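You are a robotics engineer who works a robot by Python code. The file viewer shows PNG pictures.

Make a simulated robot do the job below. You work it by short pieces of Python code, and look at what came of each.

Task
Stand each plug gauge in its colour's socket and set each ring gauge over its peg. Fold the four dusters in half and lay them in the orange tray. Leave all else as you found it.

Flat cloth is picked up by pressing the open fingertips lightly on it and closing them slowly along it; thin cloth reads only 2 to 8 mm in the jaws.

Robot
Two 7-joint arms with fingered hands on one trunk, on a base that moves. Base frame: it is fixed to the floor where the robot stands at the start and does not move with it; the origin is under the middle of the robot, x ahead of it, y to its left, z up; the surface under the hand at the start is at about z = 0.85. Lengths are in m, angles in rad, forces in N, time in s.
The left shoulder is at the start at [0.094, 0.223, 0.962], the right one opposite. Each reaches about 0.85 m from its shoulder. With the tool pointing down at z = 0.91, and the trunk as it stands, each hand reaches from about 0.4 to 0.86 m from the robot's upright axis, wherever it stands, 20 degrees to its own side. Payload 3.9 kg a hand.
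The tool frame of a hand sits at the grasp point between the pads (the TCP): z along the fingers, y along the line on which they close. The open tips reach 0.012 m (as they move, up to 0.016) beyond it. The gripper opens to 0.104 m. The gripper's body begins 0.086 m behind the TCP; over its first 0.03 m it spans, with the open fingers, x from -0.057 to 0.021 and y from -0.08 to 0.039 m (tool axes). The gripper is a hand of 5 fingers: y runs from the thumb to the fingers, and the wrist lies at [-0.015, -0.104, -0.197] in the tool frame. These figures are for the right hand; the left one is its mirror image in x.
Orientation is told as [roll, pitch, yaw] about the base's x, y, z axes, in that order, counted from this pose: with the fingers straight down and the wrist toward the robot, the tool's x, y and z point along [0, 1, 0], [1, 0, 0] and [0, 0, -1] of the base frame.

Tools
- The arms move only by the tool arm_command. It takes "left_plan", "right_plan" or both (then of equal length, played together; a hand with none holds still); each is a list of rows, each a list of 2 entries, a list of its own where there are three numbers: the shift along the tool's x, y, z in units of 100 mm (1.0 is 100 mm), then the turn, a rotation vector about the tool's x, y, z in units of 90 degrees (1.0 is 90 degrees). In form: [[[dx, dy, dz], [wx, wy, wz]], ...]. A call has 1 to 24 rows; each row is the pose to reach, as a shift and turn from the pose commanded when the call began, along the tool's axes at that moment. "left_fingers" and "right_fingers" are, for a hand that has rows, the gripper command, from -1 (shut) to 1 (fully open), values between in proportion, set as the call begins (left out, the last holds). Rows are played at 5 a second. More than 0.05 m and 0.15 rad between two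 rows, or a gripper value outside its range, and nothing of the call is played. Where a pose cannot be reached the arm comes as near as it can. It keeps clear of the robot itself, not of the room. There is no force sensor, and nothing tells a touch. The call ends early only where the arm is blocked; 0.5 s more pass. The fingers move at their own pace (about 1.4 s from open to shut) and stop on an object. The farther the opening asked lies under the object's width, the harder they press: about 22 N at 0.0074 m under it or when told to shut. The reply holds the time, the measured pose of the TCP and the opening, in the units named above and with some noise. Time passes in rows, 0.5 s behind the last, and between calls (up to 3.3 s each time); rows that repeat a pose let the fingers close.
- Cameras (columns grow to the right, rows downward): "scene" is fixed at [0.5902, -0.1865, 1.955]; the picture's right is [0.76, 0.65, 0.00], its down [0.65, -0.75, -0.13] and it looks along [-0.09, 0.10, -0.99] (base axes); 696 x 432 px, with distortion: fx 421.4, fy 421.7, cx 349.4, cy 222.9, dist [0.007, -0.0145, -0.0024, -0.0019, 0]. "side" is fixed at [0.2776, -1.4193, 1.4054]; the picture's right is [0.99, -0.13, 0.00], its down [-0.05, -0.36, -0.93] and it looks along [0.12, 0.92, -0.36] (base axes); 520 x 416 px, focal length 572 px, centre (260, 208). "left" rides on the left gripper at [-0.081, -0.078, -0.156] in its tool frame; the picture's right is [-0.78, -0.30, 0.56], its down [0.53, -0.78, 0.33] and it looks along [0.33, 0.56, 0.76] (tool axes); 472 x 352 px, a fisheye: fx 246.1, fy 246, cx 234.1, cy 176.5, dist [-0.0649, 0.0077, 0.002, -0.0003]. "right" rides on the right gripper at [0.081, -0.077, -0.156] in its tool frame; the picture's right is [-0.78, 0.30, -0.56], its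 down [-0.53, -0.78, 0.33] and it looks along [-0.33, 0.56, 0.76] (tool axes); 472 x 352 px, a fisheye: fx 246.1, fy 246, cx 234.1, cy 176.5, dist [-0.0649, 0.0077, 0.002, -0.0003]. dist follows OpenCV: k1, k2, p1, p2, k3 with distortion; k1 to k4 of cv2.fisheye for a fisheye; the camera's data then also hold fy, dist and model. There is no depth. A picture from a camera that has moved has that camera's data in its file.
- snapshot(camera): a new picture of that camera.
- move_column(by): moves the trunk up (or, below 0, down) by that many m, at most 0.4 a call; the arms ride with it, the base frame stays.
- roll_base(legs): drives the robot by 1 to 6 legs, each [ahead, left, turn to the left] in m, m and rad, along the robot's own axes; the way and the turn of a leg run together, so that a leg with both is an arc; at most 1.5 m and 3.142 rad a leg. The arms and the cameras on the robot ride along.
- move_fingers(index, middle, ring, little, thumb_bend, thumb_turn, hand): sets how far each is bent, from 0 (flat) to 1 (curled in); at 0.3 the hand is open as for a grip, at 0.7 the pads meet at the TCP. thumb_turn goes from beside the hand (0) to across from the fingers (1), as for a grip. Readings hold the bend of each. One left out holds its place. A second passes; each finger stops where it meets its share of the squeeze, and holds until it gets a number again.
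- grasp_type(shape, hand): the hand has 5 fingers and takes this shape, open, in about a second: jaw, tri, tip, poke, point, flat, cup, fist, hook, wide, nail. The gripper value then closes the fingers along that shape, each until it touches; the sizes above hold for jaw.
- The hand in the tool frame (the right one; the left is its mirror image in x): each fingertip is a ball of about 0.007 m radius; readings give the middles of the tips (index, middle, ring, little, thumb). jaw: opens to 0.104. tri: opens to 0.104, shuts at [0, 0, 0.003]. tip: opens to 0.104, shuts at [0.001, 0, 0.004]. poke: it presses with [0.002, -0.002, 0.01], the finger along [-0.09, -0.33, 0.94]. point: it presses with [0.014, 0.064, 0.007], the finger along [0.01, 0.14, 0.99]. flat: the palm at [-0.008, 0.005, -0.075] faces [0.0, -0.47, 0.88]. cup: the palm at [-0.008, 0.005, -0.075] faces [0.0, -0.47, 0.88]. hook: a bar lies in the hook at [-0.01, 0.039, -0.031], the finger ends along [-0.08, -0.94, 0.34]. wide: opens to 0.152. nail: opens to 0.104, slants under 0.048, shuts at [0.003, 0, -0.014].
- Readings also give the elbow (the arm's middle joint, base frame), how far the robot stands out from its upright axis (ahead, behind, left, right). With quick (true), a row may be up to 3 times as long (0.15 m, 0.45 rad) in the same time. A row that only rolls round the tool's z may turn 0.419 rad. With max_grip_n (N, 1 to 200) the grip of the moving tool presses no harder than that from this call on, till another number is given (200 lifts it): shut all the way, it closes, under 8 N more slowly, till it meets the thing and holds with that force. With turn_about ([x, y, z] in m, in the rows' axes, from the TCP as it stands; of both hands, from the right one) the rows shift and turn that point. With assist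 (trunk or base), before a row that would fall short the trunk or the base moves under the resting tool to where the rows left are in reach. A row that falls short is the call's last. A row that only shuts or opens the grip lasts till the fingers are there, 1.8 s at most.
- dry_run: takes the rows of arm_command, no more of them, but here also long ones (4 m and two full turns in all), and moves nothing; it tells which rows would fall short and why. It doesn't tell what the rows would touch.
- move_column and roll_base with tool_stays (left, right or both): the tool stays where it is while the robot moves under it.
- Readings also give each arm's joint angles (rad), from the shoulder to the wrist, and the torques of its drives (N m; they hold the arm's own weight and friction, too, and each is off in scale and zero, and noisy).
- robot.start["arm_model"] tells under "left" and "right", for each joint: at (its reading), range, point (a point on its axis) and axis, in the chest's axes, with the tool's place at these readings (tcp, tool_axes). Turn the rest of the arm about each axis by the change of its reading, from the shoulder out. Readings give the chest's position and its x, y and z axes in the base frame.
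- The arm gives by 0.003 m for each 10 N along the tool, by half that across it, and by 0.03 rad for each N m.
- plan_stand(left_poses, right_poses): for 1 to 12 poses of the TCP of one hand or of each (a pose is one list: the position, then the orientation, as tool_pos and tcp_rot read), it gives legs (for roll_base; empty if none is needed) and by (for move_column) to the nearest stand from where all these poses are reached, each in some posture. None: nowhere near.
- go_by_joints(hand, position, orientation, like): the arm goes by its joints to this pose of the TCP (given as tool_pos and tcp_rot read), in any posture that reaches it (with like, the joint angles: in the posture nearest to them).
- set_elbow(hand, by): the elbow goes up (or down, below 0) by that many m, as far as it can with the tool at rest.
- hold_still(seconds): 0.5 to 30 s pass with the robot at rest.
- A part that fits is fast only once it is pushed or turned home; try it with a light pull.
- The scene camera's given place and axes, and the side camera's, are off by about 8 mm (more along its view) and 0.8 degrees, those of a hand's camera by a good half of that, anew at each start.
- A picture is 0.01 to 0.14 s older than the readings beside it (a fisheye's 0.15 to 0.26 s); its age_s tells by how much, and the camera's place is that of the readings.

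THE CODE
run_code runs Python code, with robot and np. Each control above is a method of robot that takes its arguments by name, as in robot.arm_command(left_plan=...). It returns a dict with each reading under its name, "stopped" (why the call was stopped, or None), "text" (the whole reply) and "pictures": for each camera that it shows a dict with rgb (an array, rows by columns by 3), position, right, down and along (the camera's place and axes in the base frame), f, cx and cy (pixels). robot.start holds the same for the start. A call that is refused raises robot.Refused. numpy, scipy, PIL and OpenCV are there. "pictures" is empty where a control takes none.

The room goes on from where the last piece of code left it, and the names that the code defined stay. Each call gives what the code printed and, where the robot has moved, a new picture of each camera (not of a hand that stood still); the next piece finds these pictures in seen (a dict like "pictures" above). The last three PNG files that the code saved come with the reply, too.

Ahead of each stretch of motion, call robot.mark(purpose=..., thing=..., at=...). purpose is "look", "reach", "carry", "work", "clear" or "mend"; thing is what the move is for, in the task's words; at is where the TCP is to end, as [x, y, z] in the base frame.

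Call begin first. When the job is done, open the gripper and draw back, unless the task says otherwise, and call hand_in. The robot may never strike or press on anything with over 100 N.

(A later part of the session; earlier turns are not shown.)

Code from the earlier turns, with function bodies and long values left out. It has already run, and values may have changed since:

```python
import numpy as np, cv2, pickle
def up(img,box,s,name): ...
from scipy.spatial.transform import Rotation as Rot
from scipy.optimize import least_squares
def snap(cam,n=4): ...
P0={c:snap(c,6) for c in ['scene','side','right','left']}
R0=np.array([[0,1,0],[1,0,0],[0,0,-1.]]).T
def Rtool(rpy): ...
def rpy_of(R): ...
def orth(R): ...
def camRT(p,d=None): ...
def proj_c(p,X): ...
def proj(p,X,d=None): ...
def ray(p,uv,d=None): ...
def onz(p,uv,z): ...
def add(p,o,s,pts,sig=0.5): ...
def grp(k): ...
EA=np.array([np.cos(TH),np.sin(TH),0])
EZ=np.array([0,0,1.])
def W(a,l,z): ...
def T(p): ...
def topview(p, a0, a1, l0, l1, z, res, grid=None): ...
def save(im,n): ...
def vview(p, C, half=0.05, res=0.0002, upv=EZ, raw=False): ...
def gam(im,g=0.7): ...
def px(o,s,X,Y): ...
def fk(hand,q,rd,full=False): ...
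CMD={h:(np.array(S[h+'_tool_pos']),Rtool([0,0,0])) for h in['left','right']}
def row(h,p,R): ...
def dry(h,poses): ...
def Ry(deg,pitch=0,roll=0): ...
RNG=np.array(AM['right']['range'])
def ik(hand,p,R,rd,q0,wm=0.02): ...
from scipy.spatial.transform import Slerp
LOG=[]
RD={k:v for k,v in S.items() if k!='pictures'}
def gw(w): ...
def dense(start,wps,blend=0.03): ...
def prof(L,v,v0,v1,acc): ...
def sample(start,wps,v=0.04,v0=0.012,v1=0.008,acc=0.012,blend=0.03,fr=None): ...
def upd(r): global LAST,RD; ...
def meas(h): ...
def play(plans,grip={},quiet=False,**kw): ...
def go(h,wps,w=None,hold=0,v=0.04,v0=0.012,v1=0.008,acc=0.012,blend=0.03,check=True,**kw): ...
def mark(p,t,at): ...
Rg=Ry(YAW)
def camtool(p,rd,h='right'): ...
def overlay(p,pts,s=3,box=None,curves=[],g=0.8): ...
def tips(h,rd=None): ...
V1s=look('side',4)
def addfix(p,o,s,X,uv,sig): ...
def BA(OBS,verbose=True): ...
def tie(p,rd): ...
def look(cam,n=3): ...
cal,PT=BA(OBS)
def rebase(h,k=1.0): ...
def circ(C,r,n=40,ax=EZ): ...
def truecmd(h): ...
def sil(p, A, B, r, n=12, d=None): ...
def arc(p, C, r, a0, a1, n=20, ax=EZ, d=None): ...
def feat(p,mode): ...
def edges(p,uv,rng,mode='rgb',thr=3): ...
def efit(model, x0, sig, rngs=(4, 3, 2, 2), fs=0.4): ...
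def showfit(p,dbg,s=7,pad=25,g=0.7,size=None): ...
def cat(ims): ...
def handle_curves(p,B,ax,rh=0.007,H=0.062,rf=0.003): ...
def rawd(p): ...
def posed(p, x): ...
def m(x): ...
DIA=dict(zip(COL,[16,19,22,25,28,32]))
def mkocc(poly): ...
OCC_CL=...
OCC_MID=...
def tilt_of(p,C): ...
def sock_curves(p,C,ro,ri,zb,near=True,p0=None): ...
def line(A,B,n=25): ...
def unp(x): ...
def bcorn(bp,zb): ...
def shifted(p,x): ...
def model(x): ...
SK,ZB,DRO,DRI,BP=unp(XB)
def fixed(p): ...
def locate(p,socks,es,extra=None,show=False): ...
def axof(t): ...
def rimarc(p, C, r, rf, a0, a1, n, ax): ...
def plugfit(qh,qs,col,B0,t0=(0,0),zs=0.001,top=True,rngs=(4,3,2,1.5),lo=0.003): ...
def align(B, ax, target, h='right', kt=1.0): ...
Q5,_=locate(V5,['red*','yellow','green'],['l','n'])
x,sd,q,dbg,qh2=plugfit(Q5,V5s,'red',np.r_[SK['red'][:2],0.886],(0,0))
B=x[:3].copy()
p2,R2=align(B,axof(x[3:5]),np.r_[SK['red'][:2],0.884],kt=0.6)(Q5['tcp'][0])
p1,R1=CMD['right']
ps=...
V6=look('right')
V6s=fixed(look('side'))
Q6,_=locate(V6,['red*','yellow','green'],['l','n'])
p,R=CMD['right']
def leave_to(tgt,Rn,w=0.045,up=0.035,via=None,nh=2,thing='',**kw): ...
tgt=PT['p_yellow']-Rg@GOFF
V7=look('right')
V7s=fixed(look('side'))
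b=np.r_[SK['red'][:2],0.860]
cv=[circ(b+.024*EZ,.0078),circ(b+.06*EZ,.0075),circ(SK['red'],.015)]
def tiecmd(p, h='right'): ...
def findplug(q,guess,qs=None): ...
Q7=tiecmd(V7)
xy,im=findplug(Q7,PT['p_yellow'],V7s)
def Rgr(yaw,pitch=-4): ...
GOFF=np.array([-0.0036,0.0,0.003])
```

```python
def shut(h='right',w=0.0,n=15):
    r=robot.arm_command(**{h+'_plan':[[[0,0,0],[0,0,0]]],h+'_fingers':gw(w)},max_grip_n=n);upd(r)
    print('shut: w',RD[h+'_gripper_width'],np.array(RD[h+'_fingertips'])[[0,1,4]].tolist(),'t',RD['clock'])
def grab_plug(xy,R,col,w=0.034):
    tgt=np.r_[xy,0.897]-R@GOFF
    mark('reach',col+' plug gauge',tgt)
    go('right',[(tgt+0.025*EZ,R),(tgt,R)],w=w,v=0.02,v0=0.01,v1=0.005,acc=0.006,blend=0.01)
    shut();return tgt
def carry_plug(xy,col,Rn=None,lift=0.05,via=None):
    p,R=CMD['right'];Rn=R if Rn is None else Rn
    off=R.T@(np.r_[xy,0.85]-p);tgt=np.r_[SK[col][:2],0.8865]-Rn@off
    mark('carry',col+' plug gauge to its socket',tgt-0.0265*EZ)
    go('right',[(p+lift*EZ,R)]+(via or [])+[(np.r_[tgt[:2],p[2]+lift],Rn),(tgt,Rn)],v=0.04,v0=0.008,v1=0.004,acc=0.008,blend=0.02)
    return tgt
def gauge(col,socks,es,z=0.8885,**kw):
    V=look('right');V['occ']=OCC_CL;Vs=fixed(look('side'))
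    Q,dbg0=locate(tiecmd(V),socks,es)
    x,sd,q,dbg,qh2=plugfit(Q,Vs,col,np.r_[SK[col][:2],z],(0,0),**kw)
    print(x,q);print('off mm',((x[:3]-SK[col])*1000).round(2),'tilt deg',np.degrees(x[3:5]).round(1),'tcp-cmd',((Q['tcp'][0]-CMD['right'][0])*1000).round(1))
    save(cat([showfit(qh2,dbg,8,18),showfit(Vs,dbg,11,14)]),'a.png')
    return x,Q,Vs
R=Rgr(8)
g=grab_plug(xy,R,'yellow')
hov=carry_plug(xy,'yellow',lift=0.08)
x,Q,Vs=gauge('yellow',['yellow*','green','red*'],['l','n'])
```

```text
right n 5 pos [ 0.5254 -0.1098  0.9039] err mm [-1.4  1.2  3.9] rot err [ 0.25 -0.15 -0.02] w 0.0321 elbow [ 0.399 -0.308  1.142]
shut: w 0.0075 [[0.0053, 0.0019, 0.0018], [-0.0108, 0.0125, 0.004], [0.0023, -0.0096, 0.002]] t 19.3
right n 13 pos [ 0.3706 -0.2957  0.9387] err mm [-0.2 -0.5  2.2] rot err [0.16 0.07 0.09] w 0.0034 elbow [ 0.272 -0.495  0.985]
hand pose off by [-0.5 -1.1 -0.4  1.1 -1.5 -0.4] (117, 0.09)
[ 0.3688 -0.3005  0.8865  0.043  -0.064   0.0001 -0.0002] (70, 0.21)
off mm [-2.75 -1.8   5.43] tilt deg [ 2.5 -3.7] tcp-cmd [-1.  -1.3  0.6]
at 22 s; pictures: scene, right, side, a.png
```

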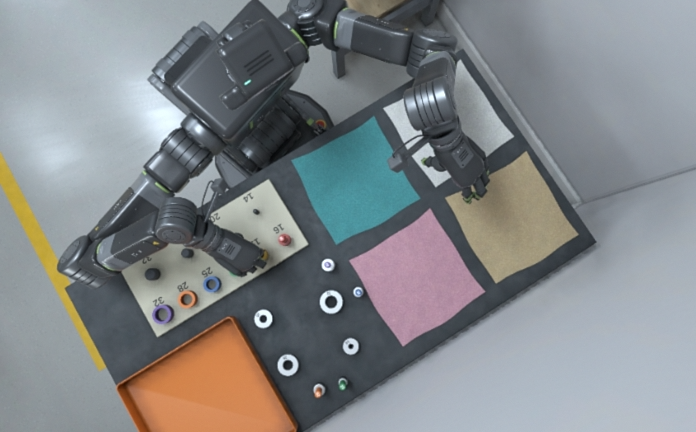

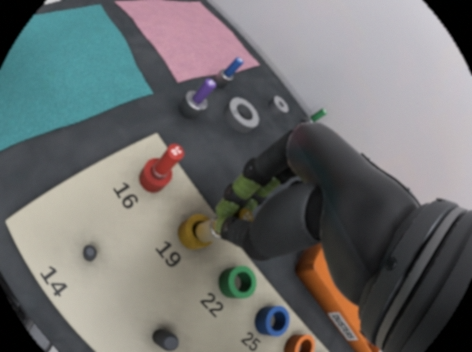

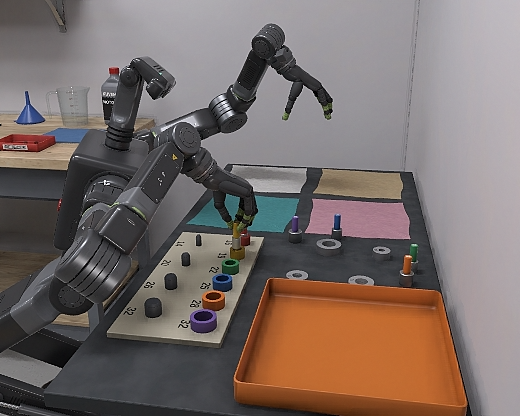

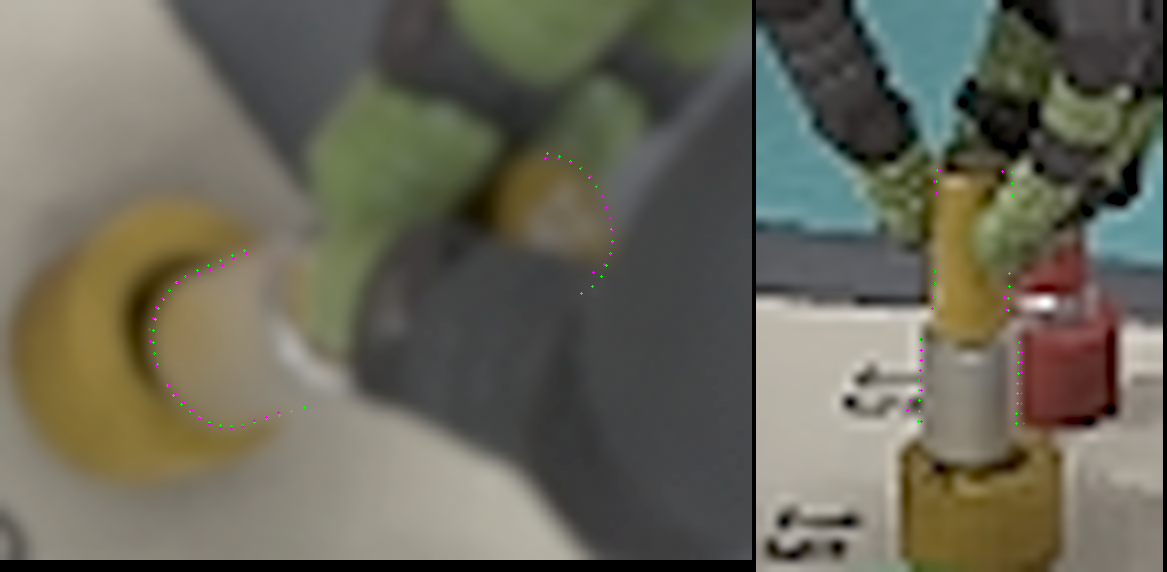

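```python
print(RD['right_fingertips'])
def trim(x,Q,col,z=0.8835,dz=0.0,kt=0.8,down=()):
    B=x[:3].copy();B[2]+=dz
    p2,R2=align(B,axof(x[3:5]),np.r_[SK[col][:2],z],kt=kt)(Q['tcp'][0])
    p1,R1=CMD['right'];sl=Slerp([0,1],Rot.from_matrix([R1,R2]))
    ps=[(p1+f*(p2-p1),sl(f).as_matrix()) for f in (0.5,1.0)]+[(p2-d*EZ,R2) for d in down]
    play({'right':ps})
trim(x,Q,'yellow',dz=0.0005)
x,Q,Vs=gauge('yellow',['yellow*','green','red*'],['l','n'],z=0.884)
print(RD['right_fingertips'])
```

```text
[[0.0061, -0.0007, 0.0026], [-0.0116, 0.01, 0.0052], [-0.0275, 0.0004, 0.0002], [-0.0426, 0.003, -0.0118], [0.0018, -0.0097, 0.0021]]
right n 2 pos [ 0.3721 -0.2904  0.9346] err mm [0.3 0.4 1.9] rot err [ 0.05  0.27 -0.06] w 0.0031 elbow [ 0.271 -0.488  0.992]
hand pose off by [-1.1 -1.1  0.6  1.2 -0.9 -1. ] (117, 0.09)
[ 0.3716 -0.2993  0.8836  0.0001 -0.0028 -0.     -0.0001] (74, 0.23)
off mm [ 0.1  -0.56  2.48] tilt deg [ 0.  -0.2] tcp-cmd [-1.4 -0.9  1.4]
[[0.0061, -0.0007, 0.0026], [-0.0116, 0.01, 0.0052], [-0.0275, 0.0004, 0.0002], [-0.0426, 0.003, -0.0118], [0.0008, -0.0102, 0.0026]]
at 23 s; pictures: scene, right, side, a.png
```

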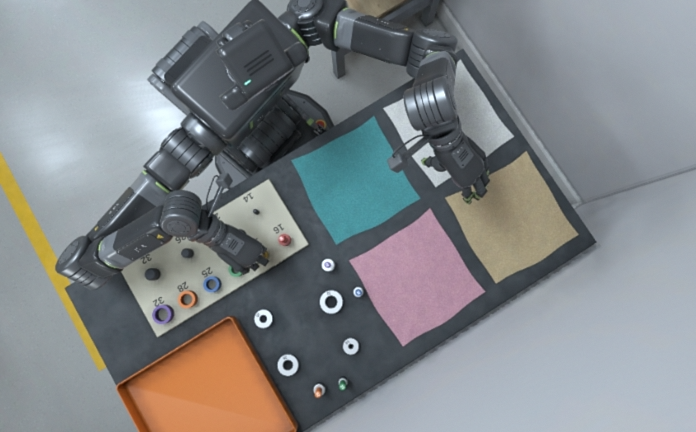

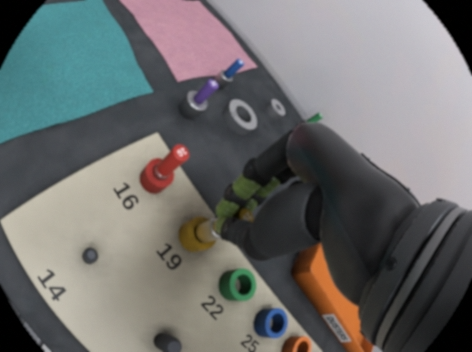

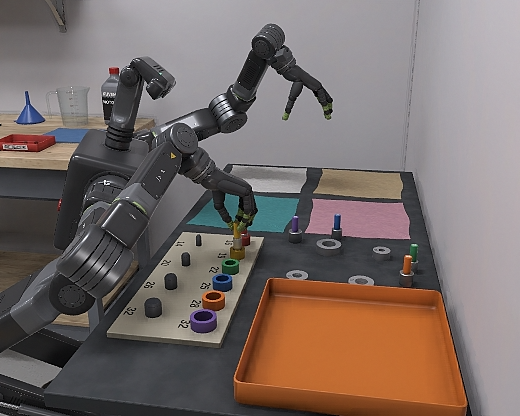

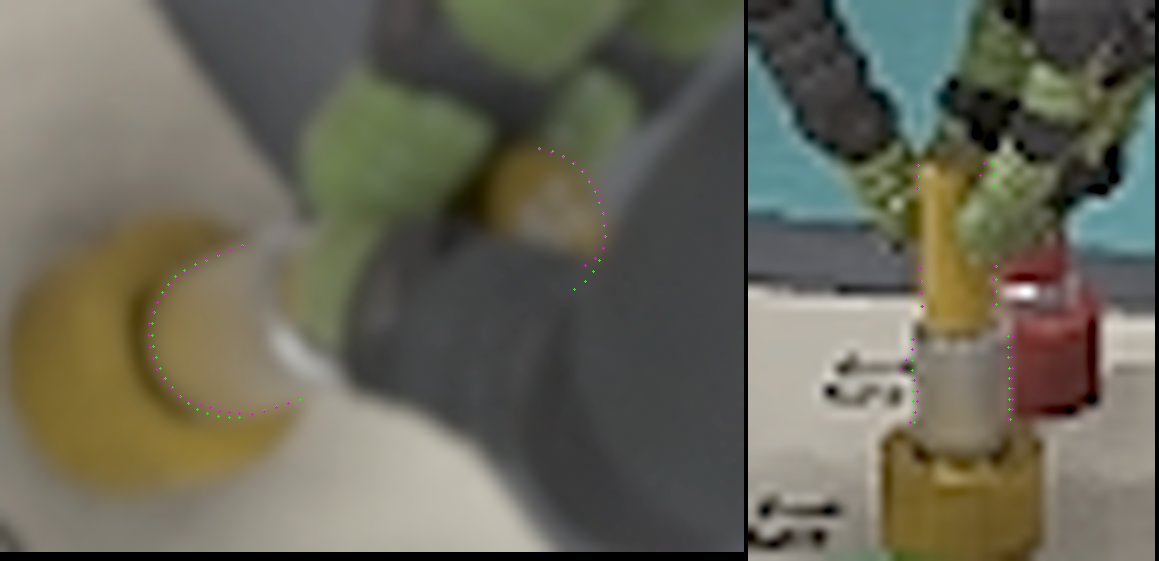

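```python
def insert(x,Q,col,kt=0.5,zend=0.8605):
    B=x[:3].copy();z0=min(B[2],0.8835)
    p2,R2=align(B,axof(x[3:5]),np.r_[SK[col][:2],z0],kt=kt)(Q['tcp'][0]);D=z0-zend
    play({'right':[(p2-d*EZ,R2) for d in (0,0.0015,0.004,0.007,0.011,0.015,0.019,D-.001,D)]})
    V=tiecmd(look('right'));Vs=fixed(look('side'))
    b=np.r_[SK[col][:2],0.860];r=DIA[col]/2000;cv=[circ(b+.024*EZ,r),circ(b+.06*EZ,.0075),circ(SK[col],r+.007)]
    u=proj(Vs,b)[0].astype(int)
    save(cat([overlay(V,[],7,(175,180,275,275),cv,0.65),overlay(Vs,[],9,(u[0]-30,u[1]-55,u[0]+30,u[1]+15),cv)]),'a.png')
insert(x,Q,'yellow')
```

```text
right n 9 pos [ 0.3736 -0.2906  0.922 ] err mm [ 1.9 -0.4 12.4] rot err [ 0.13  0.28 -0.06] w 0.0006 elbow [ 0.273 -0.491  0.985]
at 25 s; pictures: scene, right, side, a.png
```

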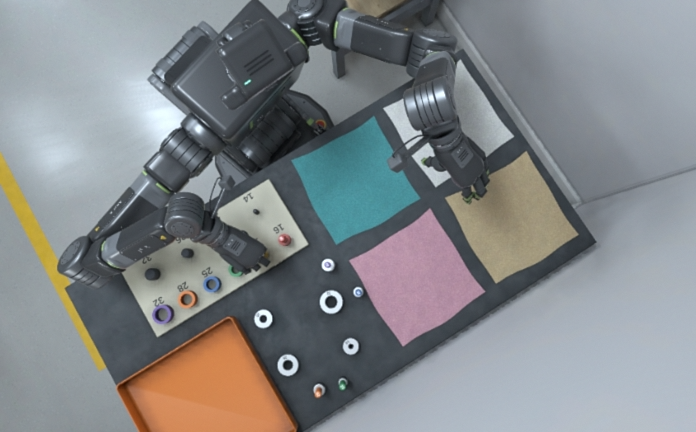

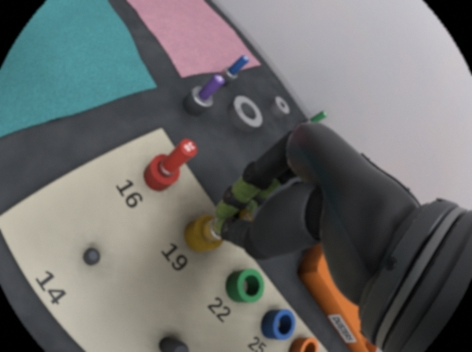

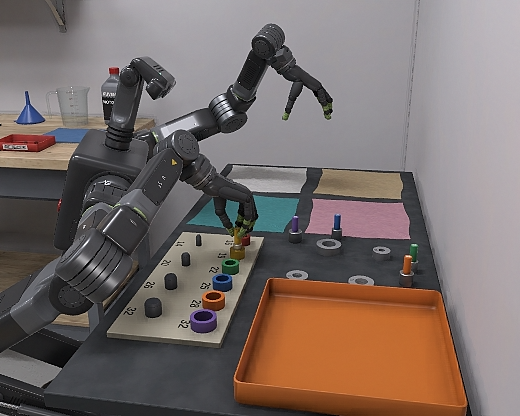

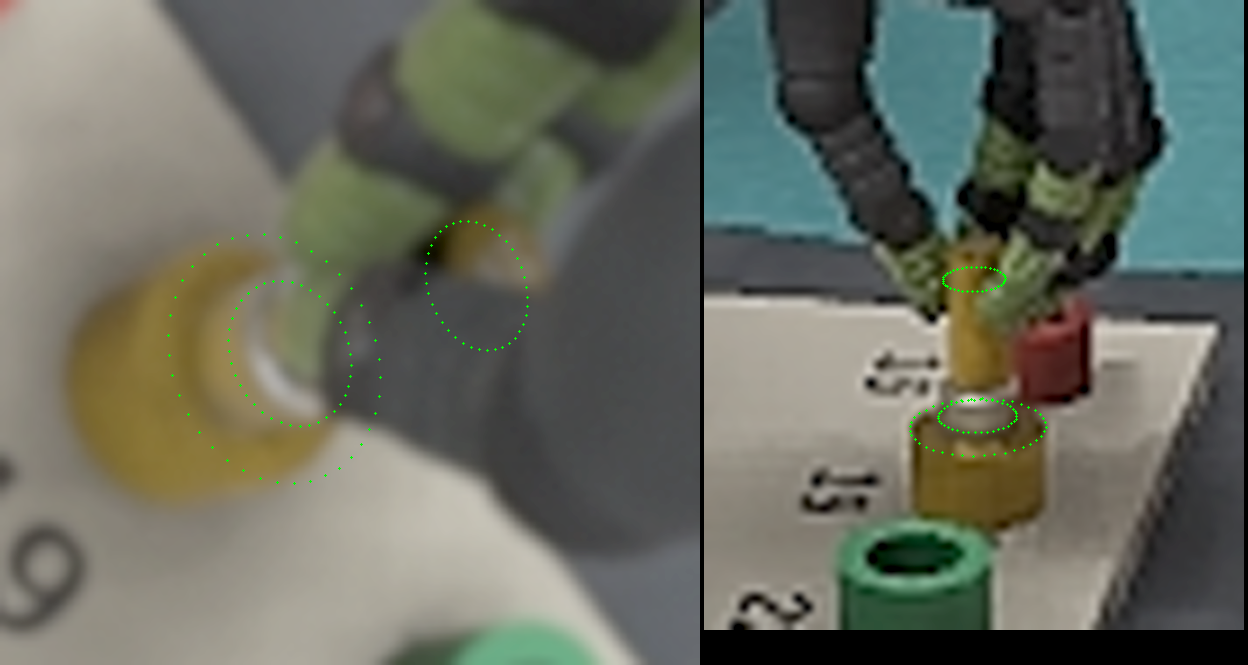

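```python
print(RD['text'][-1500:])
for r_ in LOG[-4:]: print(r_['right_joint angles'],r_['right_joint torques'])
def wrench(rd,rd0,h='right'):
    tcp,Rt,pts,axs=fk(h,rd[h+'_joint angles'],rd,True);J=np.cross(axs,tcp-pts)
    d=np.array(rd[h+'_joint torques'])-np.array(rd0[h+'_joint torques'])
    F=np.linalg.lstsq(J,-d,rcond=None)[0];return F,J@F+d
print(wrench(LOG[-1],LOG[-2]))
V=look('right');V['occ']=OCC_CL;Vs=fixed(look('side'))
Q,_=locate(V,['yellow*','green','red*'],['l','n']);print(Q['tcp'][0],CMD['right'][0])
```

```text
clock: 24.7
left_tool_pos: [0.6023, 0.0864, 1.0849]
left_tcp_rot: [0.002, 0.003, 0.0]
left_gripper_width: 0.1036
left_shape: jaw
left_bend: [0.3, 0.3, 0.3, 0.3, 0.3, 0.97]
left_fingertips: [[-0.0055, 0.0581, 0.0026], [0.0113, 0.0586, 0.0045], [0.0278, 0.0593, -0.0003], [0.0426, 0.0564, -0.0193], [-0.0001, -0.0594, 0.0014]]
left_joint angles: [2.149, 0.237, -0.852, 1.279, 0.993, -2.014, 0.775]
left_joint torques: [19.11, 0.78, 3.7, 0.22, -0.3, 0.69, -0.18]
left_elbow: [0.4005, 0.2857, 1.0639]
right_tool_pos: [0.3736, -0.2906, 0.922]
right_tcp_rot: [-0.054, -0.092, 0.143]
right_gripper_width: 0.0006
right_shape: jaw
right_bend: [0.72, 0.67, 0.72, 0.72, 0.68, 1.0]
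right_fingertips: [[0.0055, -0.0011, 0.0027], [-0.011, 0.0101, 0.0047], [-0.0285, 0.0005, -0.0002], [-0.042, 0.001, -0.0115], [0.0012, -0.0101, 0.0027]]
right_joint angles: [-0.068, 1.604, 1.119, 2.515, 1.618, -1.522, 0.833]
right_joint torques: [4.11, 10.73, 4.12, -4.37, -1.12, 0.65, -0.02]
right_elbow: [0.113, -0.5504, 0.9847]
right hand out of reach, approached as far as the arm can: row 7 (row 7: joint 4 at its end (1 is at the shoulder); short by 0.006 m and 0.0 rad)
right joints allow a turn about the tool's z of: [0.0, -3.84]
trunk travel left (down, up): [-0.1, 0.291]
robot x, y, heading: [0.0009, 0.002, -0.002]
stands out: [0.679, 0.446, 0.364, 0.618]
chest position: [0.058, -0.0006, 0.9722]
chest axes: [[0.9547, 0.0004, -0.2977], [0.0, 1.0, 0.0014], [0.2977, -0.0013, 0.9547]]
[-0.485, 2.464, 1.11, 2.093, 1.421, -1.093, 1.323] [12.64, 2.42, 5.86, -3.77, -0.77, 0.22, 0.04]
[-0.047, 1.597, 1.154, 2.443, 1.709, -1.55, 0.794] [4.36, 11.0, 4.13, -4.11, -0.62, 0.69, 0.05]
[-0.049, 1.628, 1.147, 2.489, 1.662, -1.541, 0.829] [4.73, 10.38, 4.07, -3.62, -0.84, 0.52, 0.04]
[-0.068, 1.604, 1.119, 2.515, 1.618, -1.522, 0.833] [4.11, 10.73, 4.12, -4.37, -1.12, 0.65, -0.02]
(array([-3.8759,  0.1369,  1.3626]), array([-0.3916,  0.3505,  0.2704, -0.2363,  0.2445, -0.0978, -0.0673]))
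hand pose off by [-1.6 -0.5  0.   0.9 -2.9 -2.2] (115, 0.13)
[ 0.372  -0.2911  0.922 ] [ 0.3717 -0.2902  0.9096]
at 25 s; pictures: none, as the robot has not moved
```

```python
tc=truecmd('right');print(tc,Q['tcp'][0])
CMD['right']=(tc-[0,0,.0013],CMD['right'][1])
p,R=CMD['right'];piv=np.r_[SK['yellow'][:2],0.9];pt=Q['tcp'][0]
ps=[]
for f,d in [(0.3,0.0),(0.6,0.003),(0.85,0.007),(1,0.010),(1,0.012)]:
    Rd=Rot.from_euler('z',20*f,degrees=True).as_matrix();ps.append((piv+Rd@(pt-piv)+(p-pt)-d*EZ,Rd@R))
print(dry('right',ps)[:300])
```

```text
[ 0.3738 -0.29    0.9211] [ 0.372  -0.2911  0.922 ]
every row is in reach
right fingertips at the last pose, as now bent (base frame): [[0.368, -0.286, 0.906], [0.385, -0.296, 0.906], [0.384, -0.315, 0.911], [0.391, -0.327, 0.923], [0.362, -0.294, 0.905]]
at 25 s; pictures: scene, side
```

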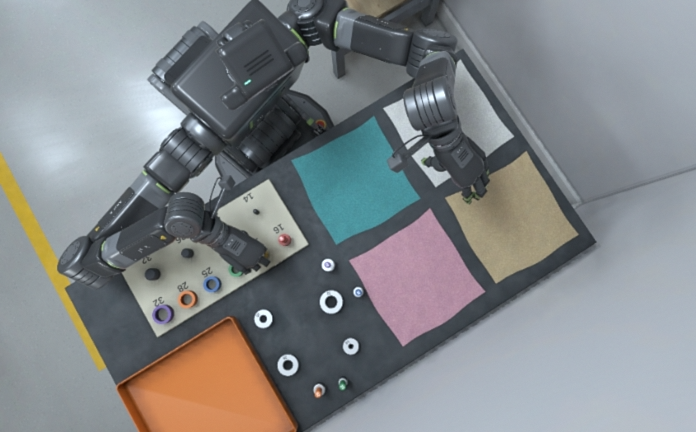

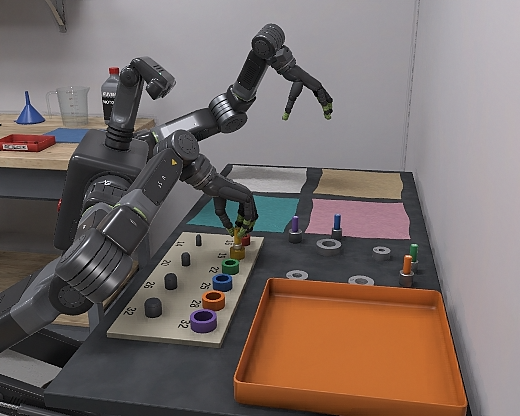

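```python
_play=play
def play(plans,grip={},check=True,**kw):
    if check:
        t=robot.dry_run(**{h+'_plan':[row(h,p,R) for p,R in ps] for h,ps in plans.items()})['text']
        if 'every row is in reach' not in t: print(t[:600]);raise Exception('reach')
    r=_play(plans,grip,**kw)
    for ln in r['text'].split('\n'):
        if 'out of reach' in ln or 'blocked' in ln or 'short' in ln:
            print('!!',ln)
            for h in plans: CMD[h]=(truecmd(h)-[0,0,.0013],meas(h)[1])
    return r
mark('work','yellow plug gauge into its socket',ps[-1][0])
play({'right':ps})
def seatview(col):
    V=tiecmd(look('right'));Vs=fixed(look('side'))
    b=np.r_[SK[col][:2],0.860];r=DIA[col]/2000;cv=[circ(b+.024*EZ,r),circ(b+.06*EZ,.0075),circ(SK[col],r+.007)]
    u=proj(Vs,b)[0].astype(int)
    save(cat([overlay(V,[],6,(175,180,275,275),cv,0.65),overlay(Vs,[],8,(u[0]-30,u[1]-55,u[0]+30,u[1]+15),cv)]),'a.png')
seatview('yellow')
```

```text
right n 5 pos [ 0.3719 -0.2872  0.9123] err mm [0.8 3.1 4.5] rot err [0.44 0.14 0.02] w 0.0 elbow [ 0.261 -0.497  0.945]
at 26 s; pictures: scene, right, side, a.png
```

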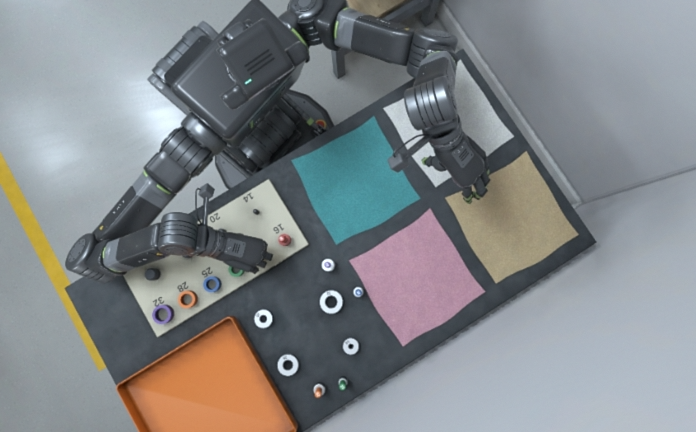

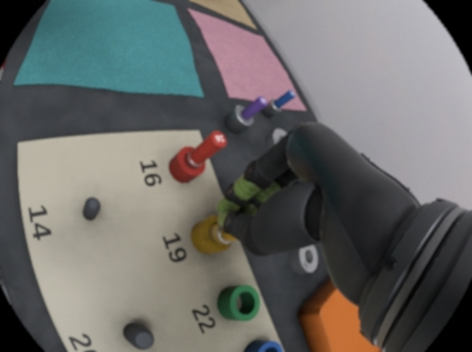

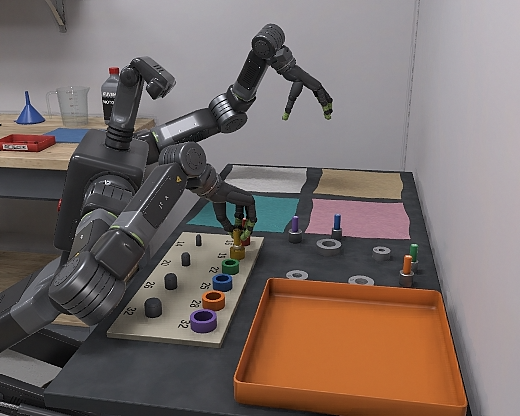

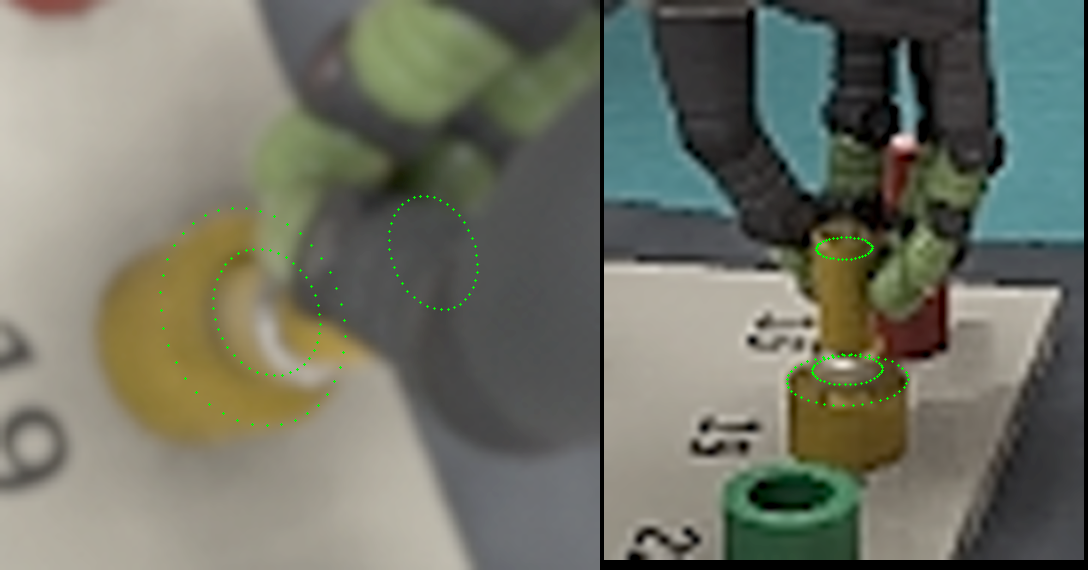

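```python
GOFF=np.array([-0.0012,0.0,0.003])
Rgn=Rgr(-10,-3)
tgt=np.r_[PT['p_green'][:2],0.897]-Rgn@GOFF;tgt[2]=0.942
mark('reach','green plug gauge',tgt)
p,R=CMD['right']
leave_to(tgt-0.004*EA,Rgn,w=0.04,up=0.055,nh=3,via=[(tgt-0.05*EA+0.02*EZ,Rgn)])
V8=look('right');V8s=fixed(look('side'));Q8=tiecmd(V8)
xy,im=findplug(Q8,PT['p_green'],None)
b=np.r_[SK['yellow'][:2],0.860];cv=[circ(b+.024*EZ,.0093),circ(b+.06*EZ,.0075)]
save(cat([im,overlay(V8s,[],8,(210,195,270,270),cv),overlay(V8s,[],6,(350,190,460,300))]),'a.png')
```

```text
right n 17 pos [ 0.7263 -0.3958  0.941 ] err mm [-0.1 -1.1 -1. ] rot err [0.2  0.45 0.21] w 0.0411 elbow [ 0.425 -0.316  1.095]
plug [ 0.7341 -0.4003 -0.0003] (48, 0.26) from guess [ 3.8895 -3.2257]
at 31 s; pictures: scene, right, side, a.png
```

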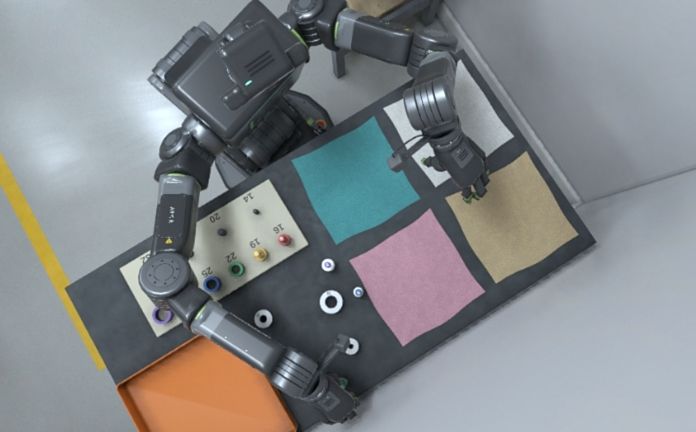

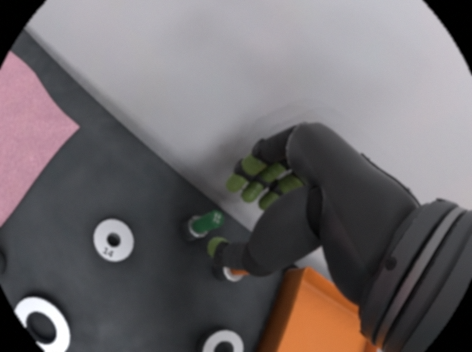

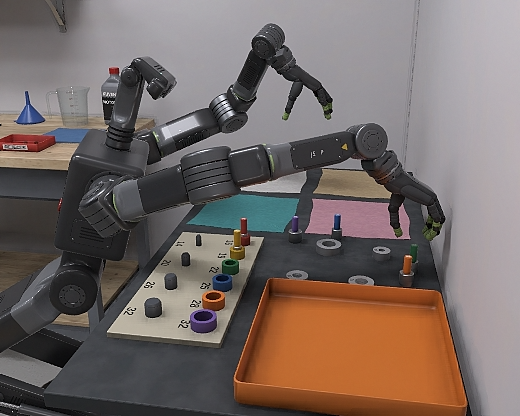

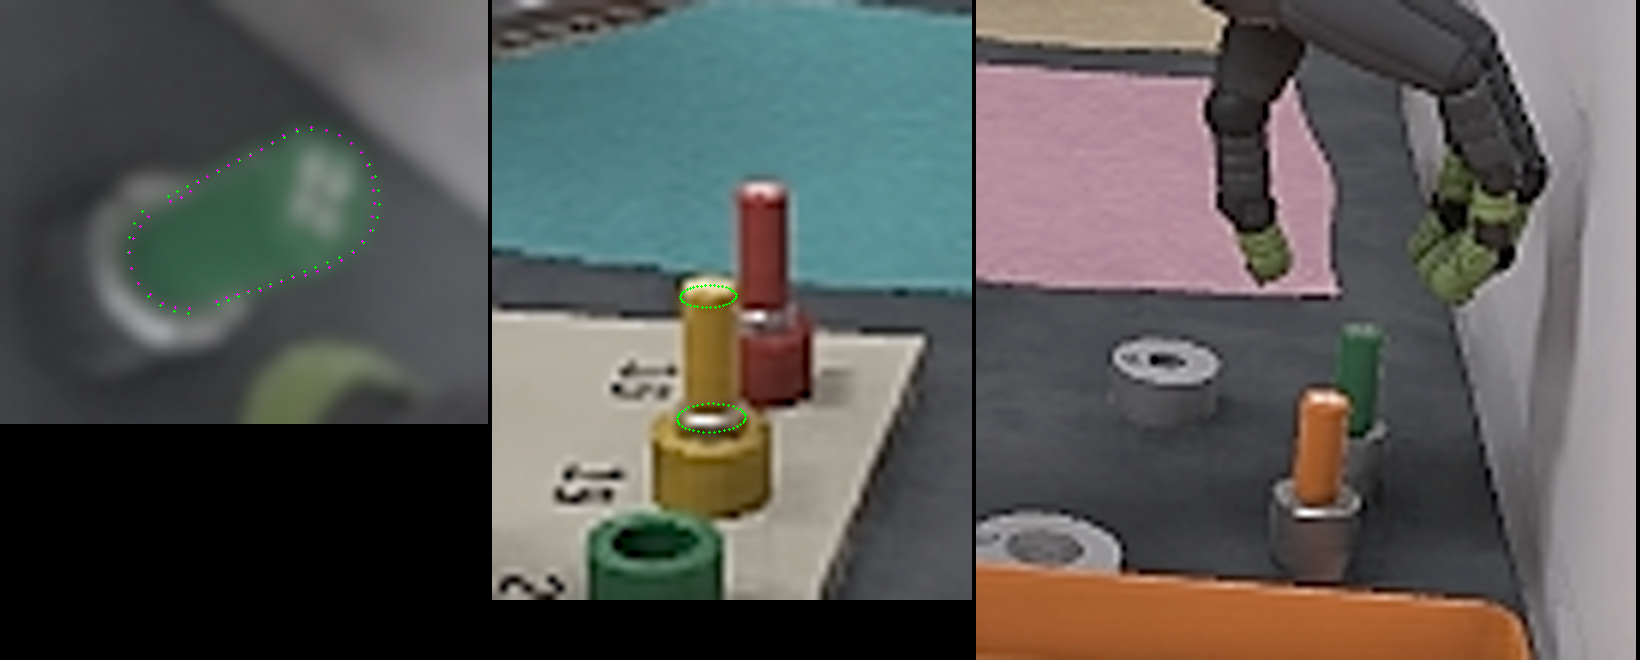

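```python
RS=[14,20,26,32];Sc=fixed(P0['scene']);Sd=fixed(V1s)
def ring_curves(q,C,ro,ri):
    return [(arc(q,C,ro,0,350,30),'rgb'),(arc(q,C,ri,0,340,16),'rgb')]
def model(x):
    o=[]
    for i,n in enumerate(RS):
        C=np.r_[x[2*i:2*i+2],x[8]];ro=n/2000+x[9];ri=n/2000+x[10]
        o+=[(Sc,proj(Sc,c),m) for c,m in ring_curves(Sc,C,ro,ri)]
        o+=[(Sd,proj(Sd,arc(Sd,C,ro,60,300,24)),'rgb')]
    return o
x,sd,q,dbg=efit(model,np.r_[np.concatenate([PT['r%d'%n][:2] for n in RS]),0.866,0.013,0],[.003]*8+[.002,.002,.001],rngs=(3,2,1.5));print(x,q)
RG={n:np.r_[x[2*i:2*i+2],x[8]] for i,n in enumerate(RS)};RRO=x[9];RRI=x[10]
for n in RS: print(n,RG[n],(RG[n]-PT['r%d'%n])*1000)
def ringx(ns): return lambda q:[c for n in ns for c in ring_curves(q,RG[n],n/2000+RRO,n/2000+RRI)]
V8['occ']=OCC_MID
Q8,dbg8=locate(tiecmd(V8),[],[],ringx([14,32,26]));print(Q8['tcp'][0]-CMD['right'][0])
xy,im=findplug(Q8,PT['p_green'],None)
xy2,im=findplug(Q8,PT['p_green'],V8s)
save(showfit(Sc,dbg,5,10),'a.png');save(showfit(Q8,dbg8,4,10) if False else showfit(dbg8[0][0],dbg8,4,10),'b.png')
```

```text
[ 0.6905 -0.3209  0.4823 -0.4132  0.6032 -0.4562  0.5828 -0.2714  0.8659  0.0125 -0.0011] (280, 0.09)
14 [ 0.6905 -0.3209  0.8659] [ 0.9886 -0.1181 -1.4825]
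20 [ 0.4823 -0.4132  0.8659] [ 0.6209  0.0743 -1.4825]
26 [ 0.6032 -0.4562  0.8659] [ 0.5434  0.2074 -1.4825]
32 [ 0.5828 -0.2714  0.8659] [ 0.7732  0.4245 -1.4825]
hand pose off by [-0.3  0.1 -2.8  1.4  0.5  2.5] (90, 0.15)
[-0.0008 -0.0003 -0.0031]
plug [ 0.7327 -0.3989 -0.0007] (48, 0.31) from guess [ 2.4858 -1.8317]
plug [ 0.7318 -0.3978  0.0007] (62, 0.3) from guess [ 1.5842 -0.7705]
at 31 s; pictures: a.png, b.png
```

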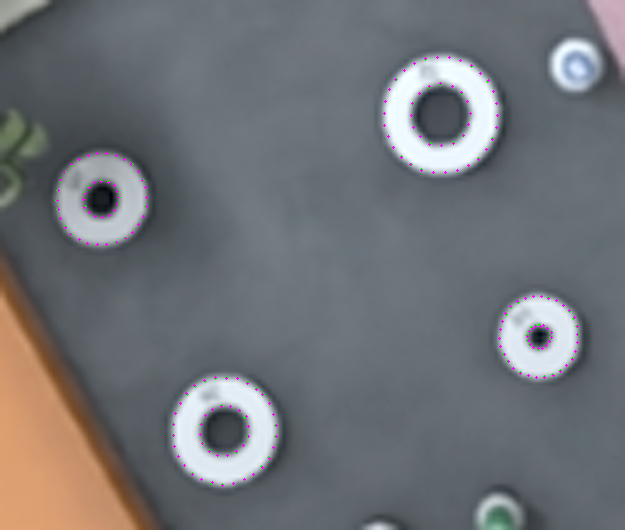

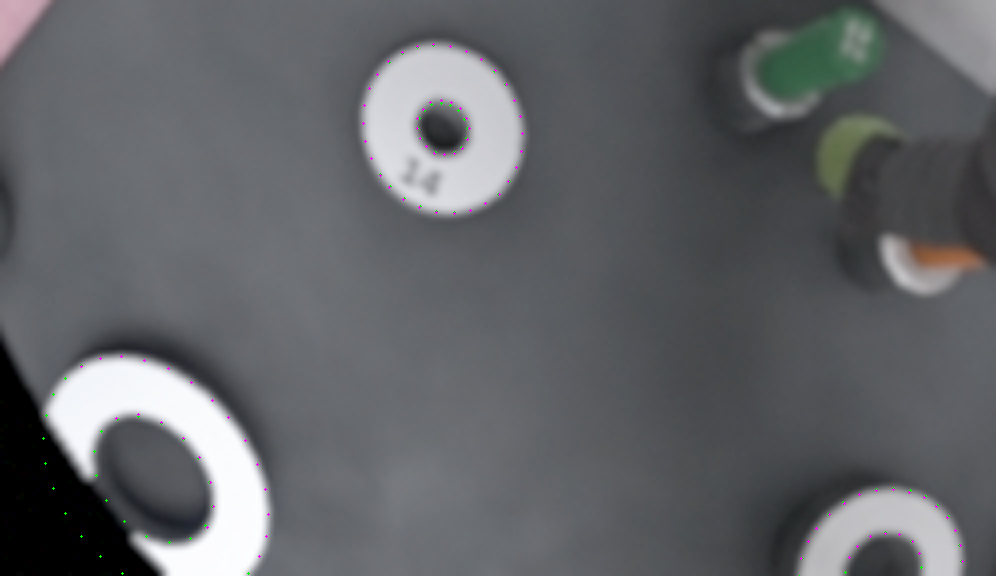

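```python
def grab_plug(xy,R,col,bias=np.zeros(3),w=0.032,wg=0.004):
    tgt=np.r_[xy,0.8975]-R@GOFF-bias
    mark('reach',col+' plug gauge',tgt)
    go('right',[(tgt+0.025*EZ,R),(tgt,R)],w=w,v=0.02,v0=0.01,v1=0.005,acc=0.006,blend=0.01)
    shut(w=wg);return tgt
xy=np.array([0.7321,-0.3982]);bias=Q8['tcp'][0]-CMD['right'][0]
g=grab_plug(xy,Rgn,'green',bias)
def gripview(xy):
    V=tiecmd(look('right'));Vs=fixed(look('side'));b=np.r_[xy,0.85];cv=[circ(b+.024*EZ,.0075),circ(b+.06*EZ,.0075)]
    u=proj(Vs,b)[0].astype(int)
    save(cat([overlay(V,[],6,(185,170,285,270),[],0.65),overlay(Vs,[],8,(u[0]-35,u[1]-60,u[0]+35,u[1]+10),cv)]),'a.png')
gripview(xy)
```

```text
right n 4 pos [ 0.7323 -0.3975  0.9031] err mm [-0.6 -0.8 -0.5] rot err [0.24 0.39 0.1 ] w 0.0332 elbow [ 0.431 -0.318  1.081]
shut: w 0.0089 [[0.0064, 0.0112, 0.0039], [-0.0108, 0.0114, 0.0035], [0.0016, -0.0108, 0.0015]] t 34.6
at 35 s; pictures: scene, right, side, a.png
```

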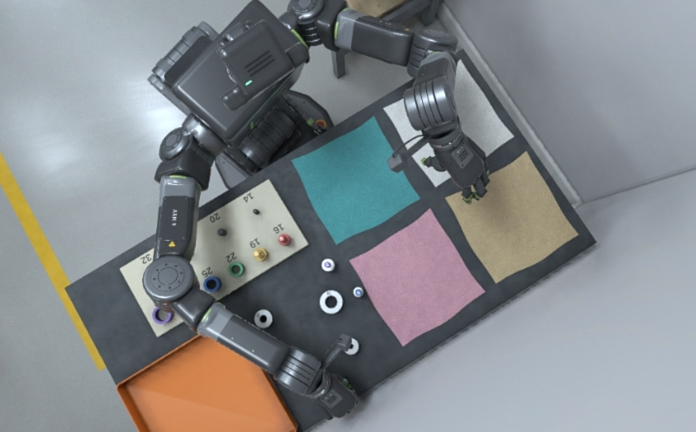

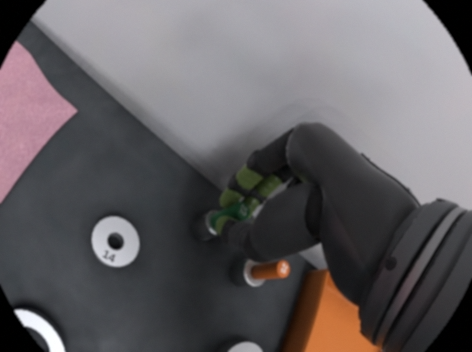

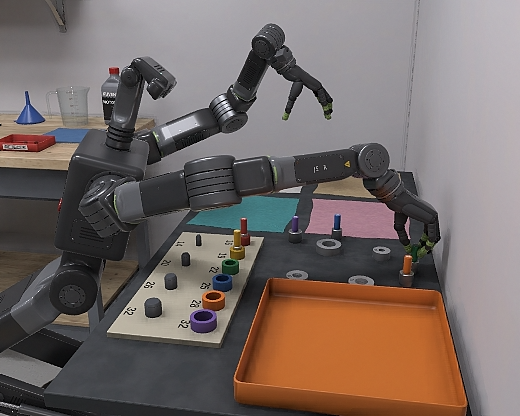

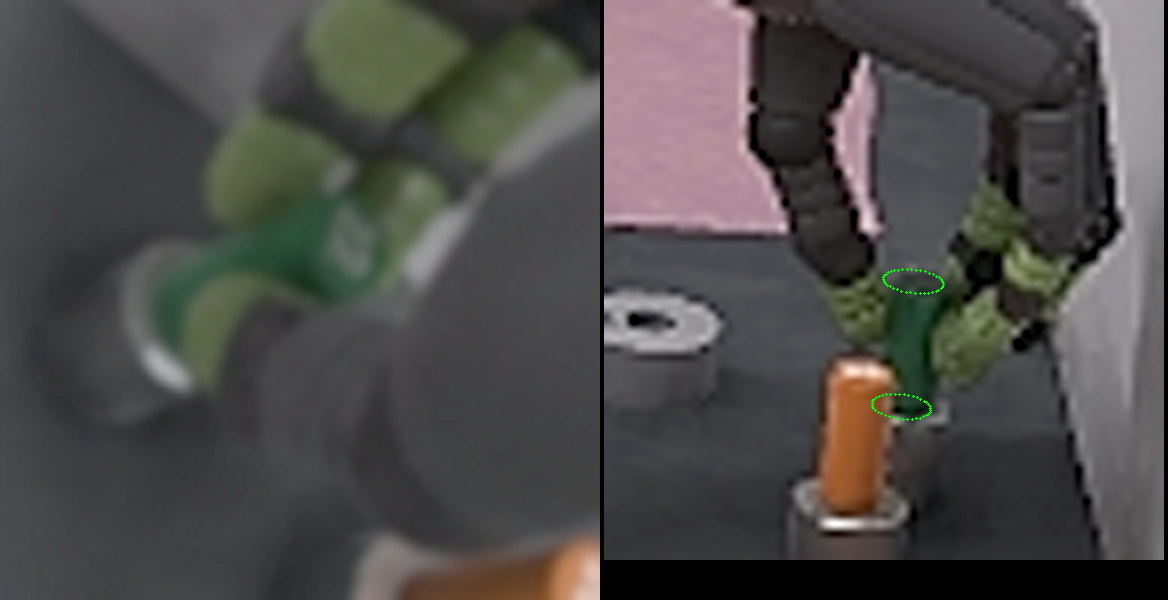

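```python
def carry_plug(xy,col,yaw,bias=np.zeros(3),lift=0.07,via=None):
    p,R=CMD['right'];y0=np.degrees(rpy_of(R)[2]);Rn=Rot.from_euler('z',yaw-y0,degrees=True).as_matrix()@R
    off=R.T@(np.r_[xy,0.85]-(p+bias));tgt=np.r_[SK[col][:2],0.8860]-Rn@off-np.array([-0.001,-0.0008,0.0008])
    wps=[(p+lift*EZ,R)]+(via or [])+[(np.r_[tgt[:2],tgt[2]+0.025],Rn),(tgt,Rn)]
    Rb=Rot.from_euler('y',-3,degrees=True).as_matrix()@Rn
    t=dry('right',wps+[(tgt-0.028*EZ,Rb)])
    if 'every row is in reach' not in t: print(t[:400]);raise Exception('reach')
    mark('carry',col+' plug gauge to its socket',tgt-0.026*EZ)
    go('right',wps,v=0.042,v0=0.008,v1=0.004,acc=0.008,blend=0.025)
    print(np.array(RD['right_fingertips'])[[0,1,4]].tolist());return tgt
hov=carry_plug(xy,'green',10,bias)
x,Q,Vs=gauge('green',['green*','blue','red*','yellow*'],['l','n'],z=0.886)
```

```text
right n 15 pos [ 0.3512 -0.3642  0.938 ] err mm [ 0.  -0.3  2.3] rot err [0.09 0.5  0.09] w 0.0083 elbow [ 0.25  -0.497  0.917]
[[0.0079, 0.0097, 0.0034], [-0.0116, 0.0104, 0.0031], [0.0009, -0.0108, 0.002]]
hand pose off by [-0.9 -0.2 -0.2  4.5  1.1  3.4] (130, 0.11)
[ 0.3492 -0.3644  0.8863  0.0744 -0.0426  0.     -0.0001] (75, 0.15)
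off mm [-1.35  1.51  5.22] tilt deg [ 4.3 -2.4] tcp-cmd [-1.3 -0.3  0.8]
at 38 s; pictures: scene, right, side, a.png
```

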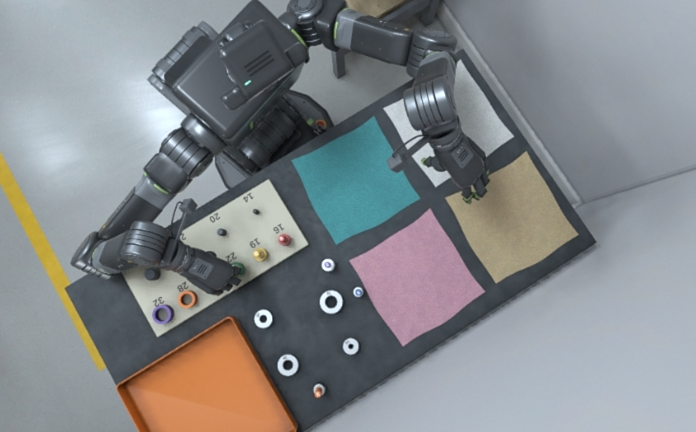

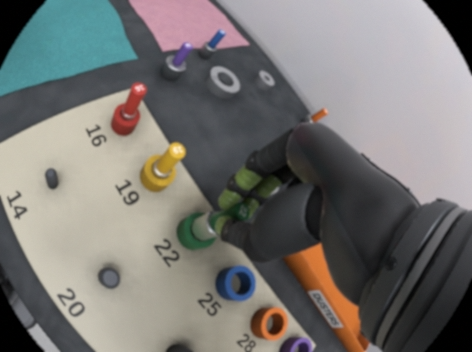

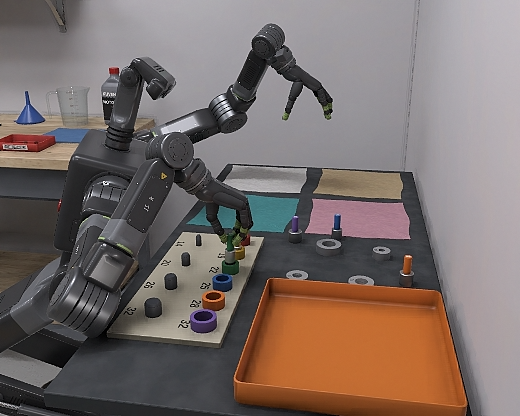

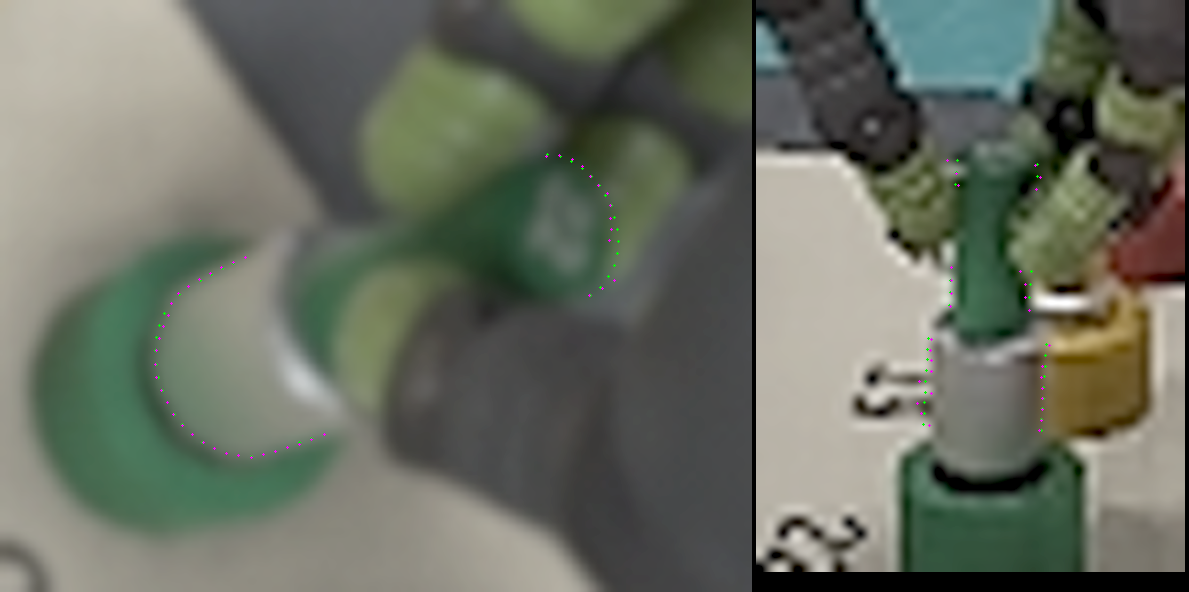

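```python
print(RD['right_joint angles'],RD['chest position'])
def swivel(hand,p,R,rd,q0,zs):
    out=[]
    for z in zs:
        def res(q):
            t,Rt,pts,_=fk(hand,q,rd,True)
            return np.r_[(t-p)*100,Rot.from_matrix(Rt@R.T).as_rotvec()*20,(pts[3][2]-z)*10,0.001*(q-q0)]
        s=least_squares(res,np.clip(q0,RNG[:,0]+1e-3,RNG[:,1]-1e-3),bounds=(RNG[:,0],RNG[:,1]),max_nfev=40)
        t,Rt,pts,_=fk(hand,s.x,rd,True);m=np.minimum(s.x-RNG[:,0],RNG[:,1]-s.x)
        out.append((T(pts[3]).round(3),round(np.linalg.norm(t-p),3),s.x.round(2)))
    return out
q0=np.array(RD['right_joint angles'])
p2,R2=align(x[:3],axof(x[3:5]),np.r_[SK['green'][:2],0.86],kt=0.8)(Q['tcp'][0])
for o in swivel('right',p2,R2,RD,q0,[.88,.92,.96,1.0,1.05,1.1]):print(*o)
print(dry('right',[(p2,R2)])[:300])
Vs=fixed(look('side'));e=np.array(RD['right_elbow'])
save(overlay(Vs,[e]+[W(0.25,l,0.85) for l in np.arange(-.62,-.3,.02)],6,(20,230,200,370)),'a.png')
```

```text
[0.0, 1.384, 1.211, 2.339, 1.742, -1.733, 0.49] [0.0579, -0.0017, 0.9727]
[ 0.234 -0.493  0.88 ] 0.0 [-0.02  1.26  1.19  2.45  1.62 -1.7   0.44]
[ 0.194 -0.508  0.92 ] 0.0 [-0.64  1.28  1.7   2.45  1.67 -1.5   0.43]
[ 0.161 -0.513  0.96 ] 0.0 [-1.15  1.23  2.1   2.45  1.72 -1.33  0.4 ]
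[ 0.16  -0.513  0.961] 0.0 [-1.15  1.23  2.11  2.45  1.72 -1.33  0.4 ]
[ 0.161 -0.513  0.961] 0.0 [-1.15  1.23  2.11  2.44  1.72 -1.33  0.41]
[ 0.161 -0.513  0.961] 0.0 [-1.15  1.23  2.11  2.44  1.72 -1.33  0.41]
every row is in reach
right fingertips at the last pose, as now bent (base frame): [[0.358, -0.355, 0.908], [0.362, -0.373, 0.908], [0.36, -0.391, 0.911], [0.363, -0.404, 0.925], [0.34, -0.365, 0.908]]
at 38 s; pictures: scene, side, a.png
```

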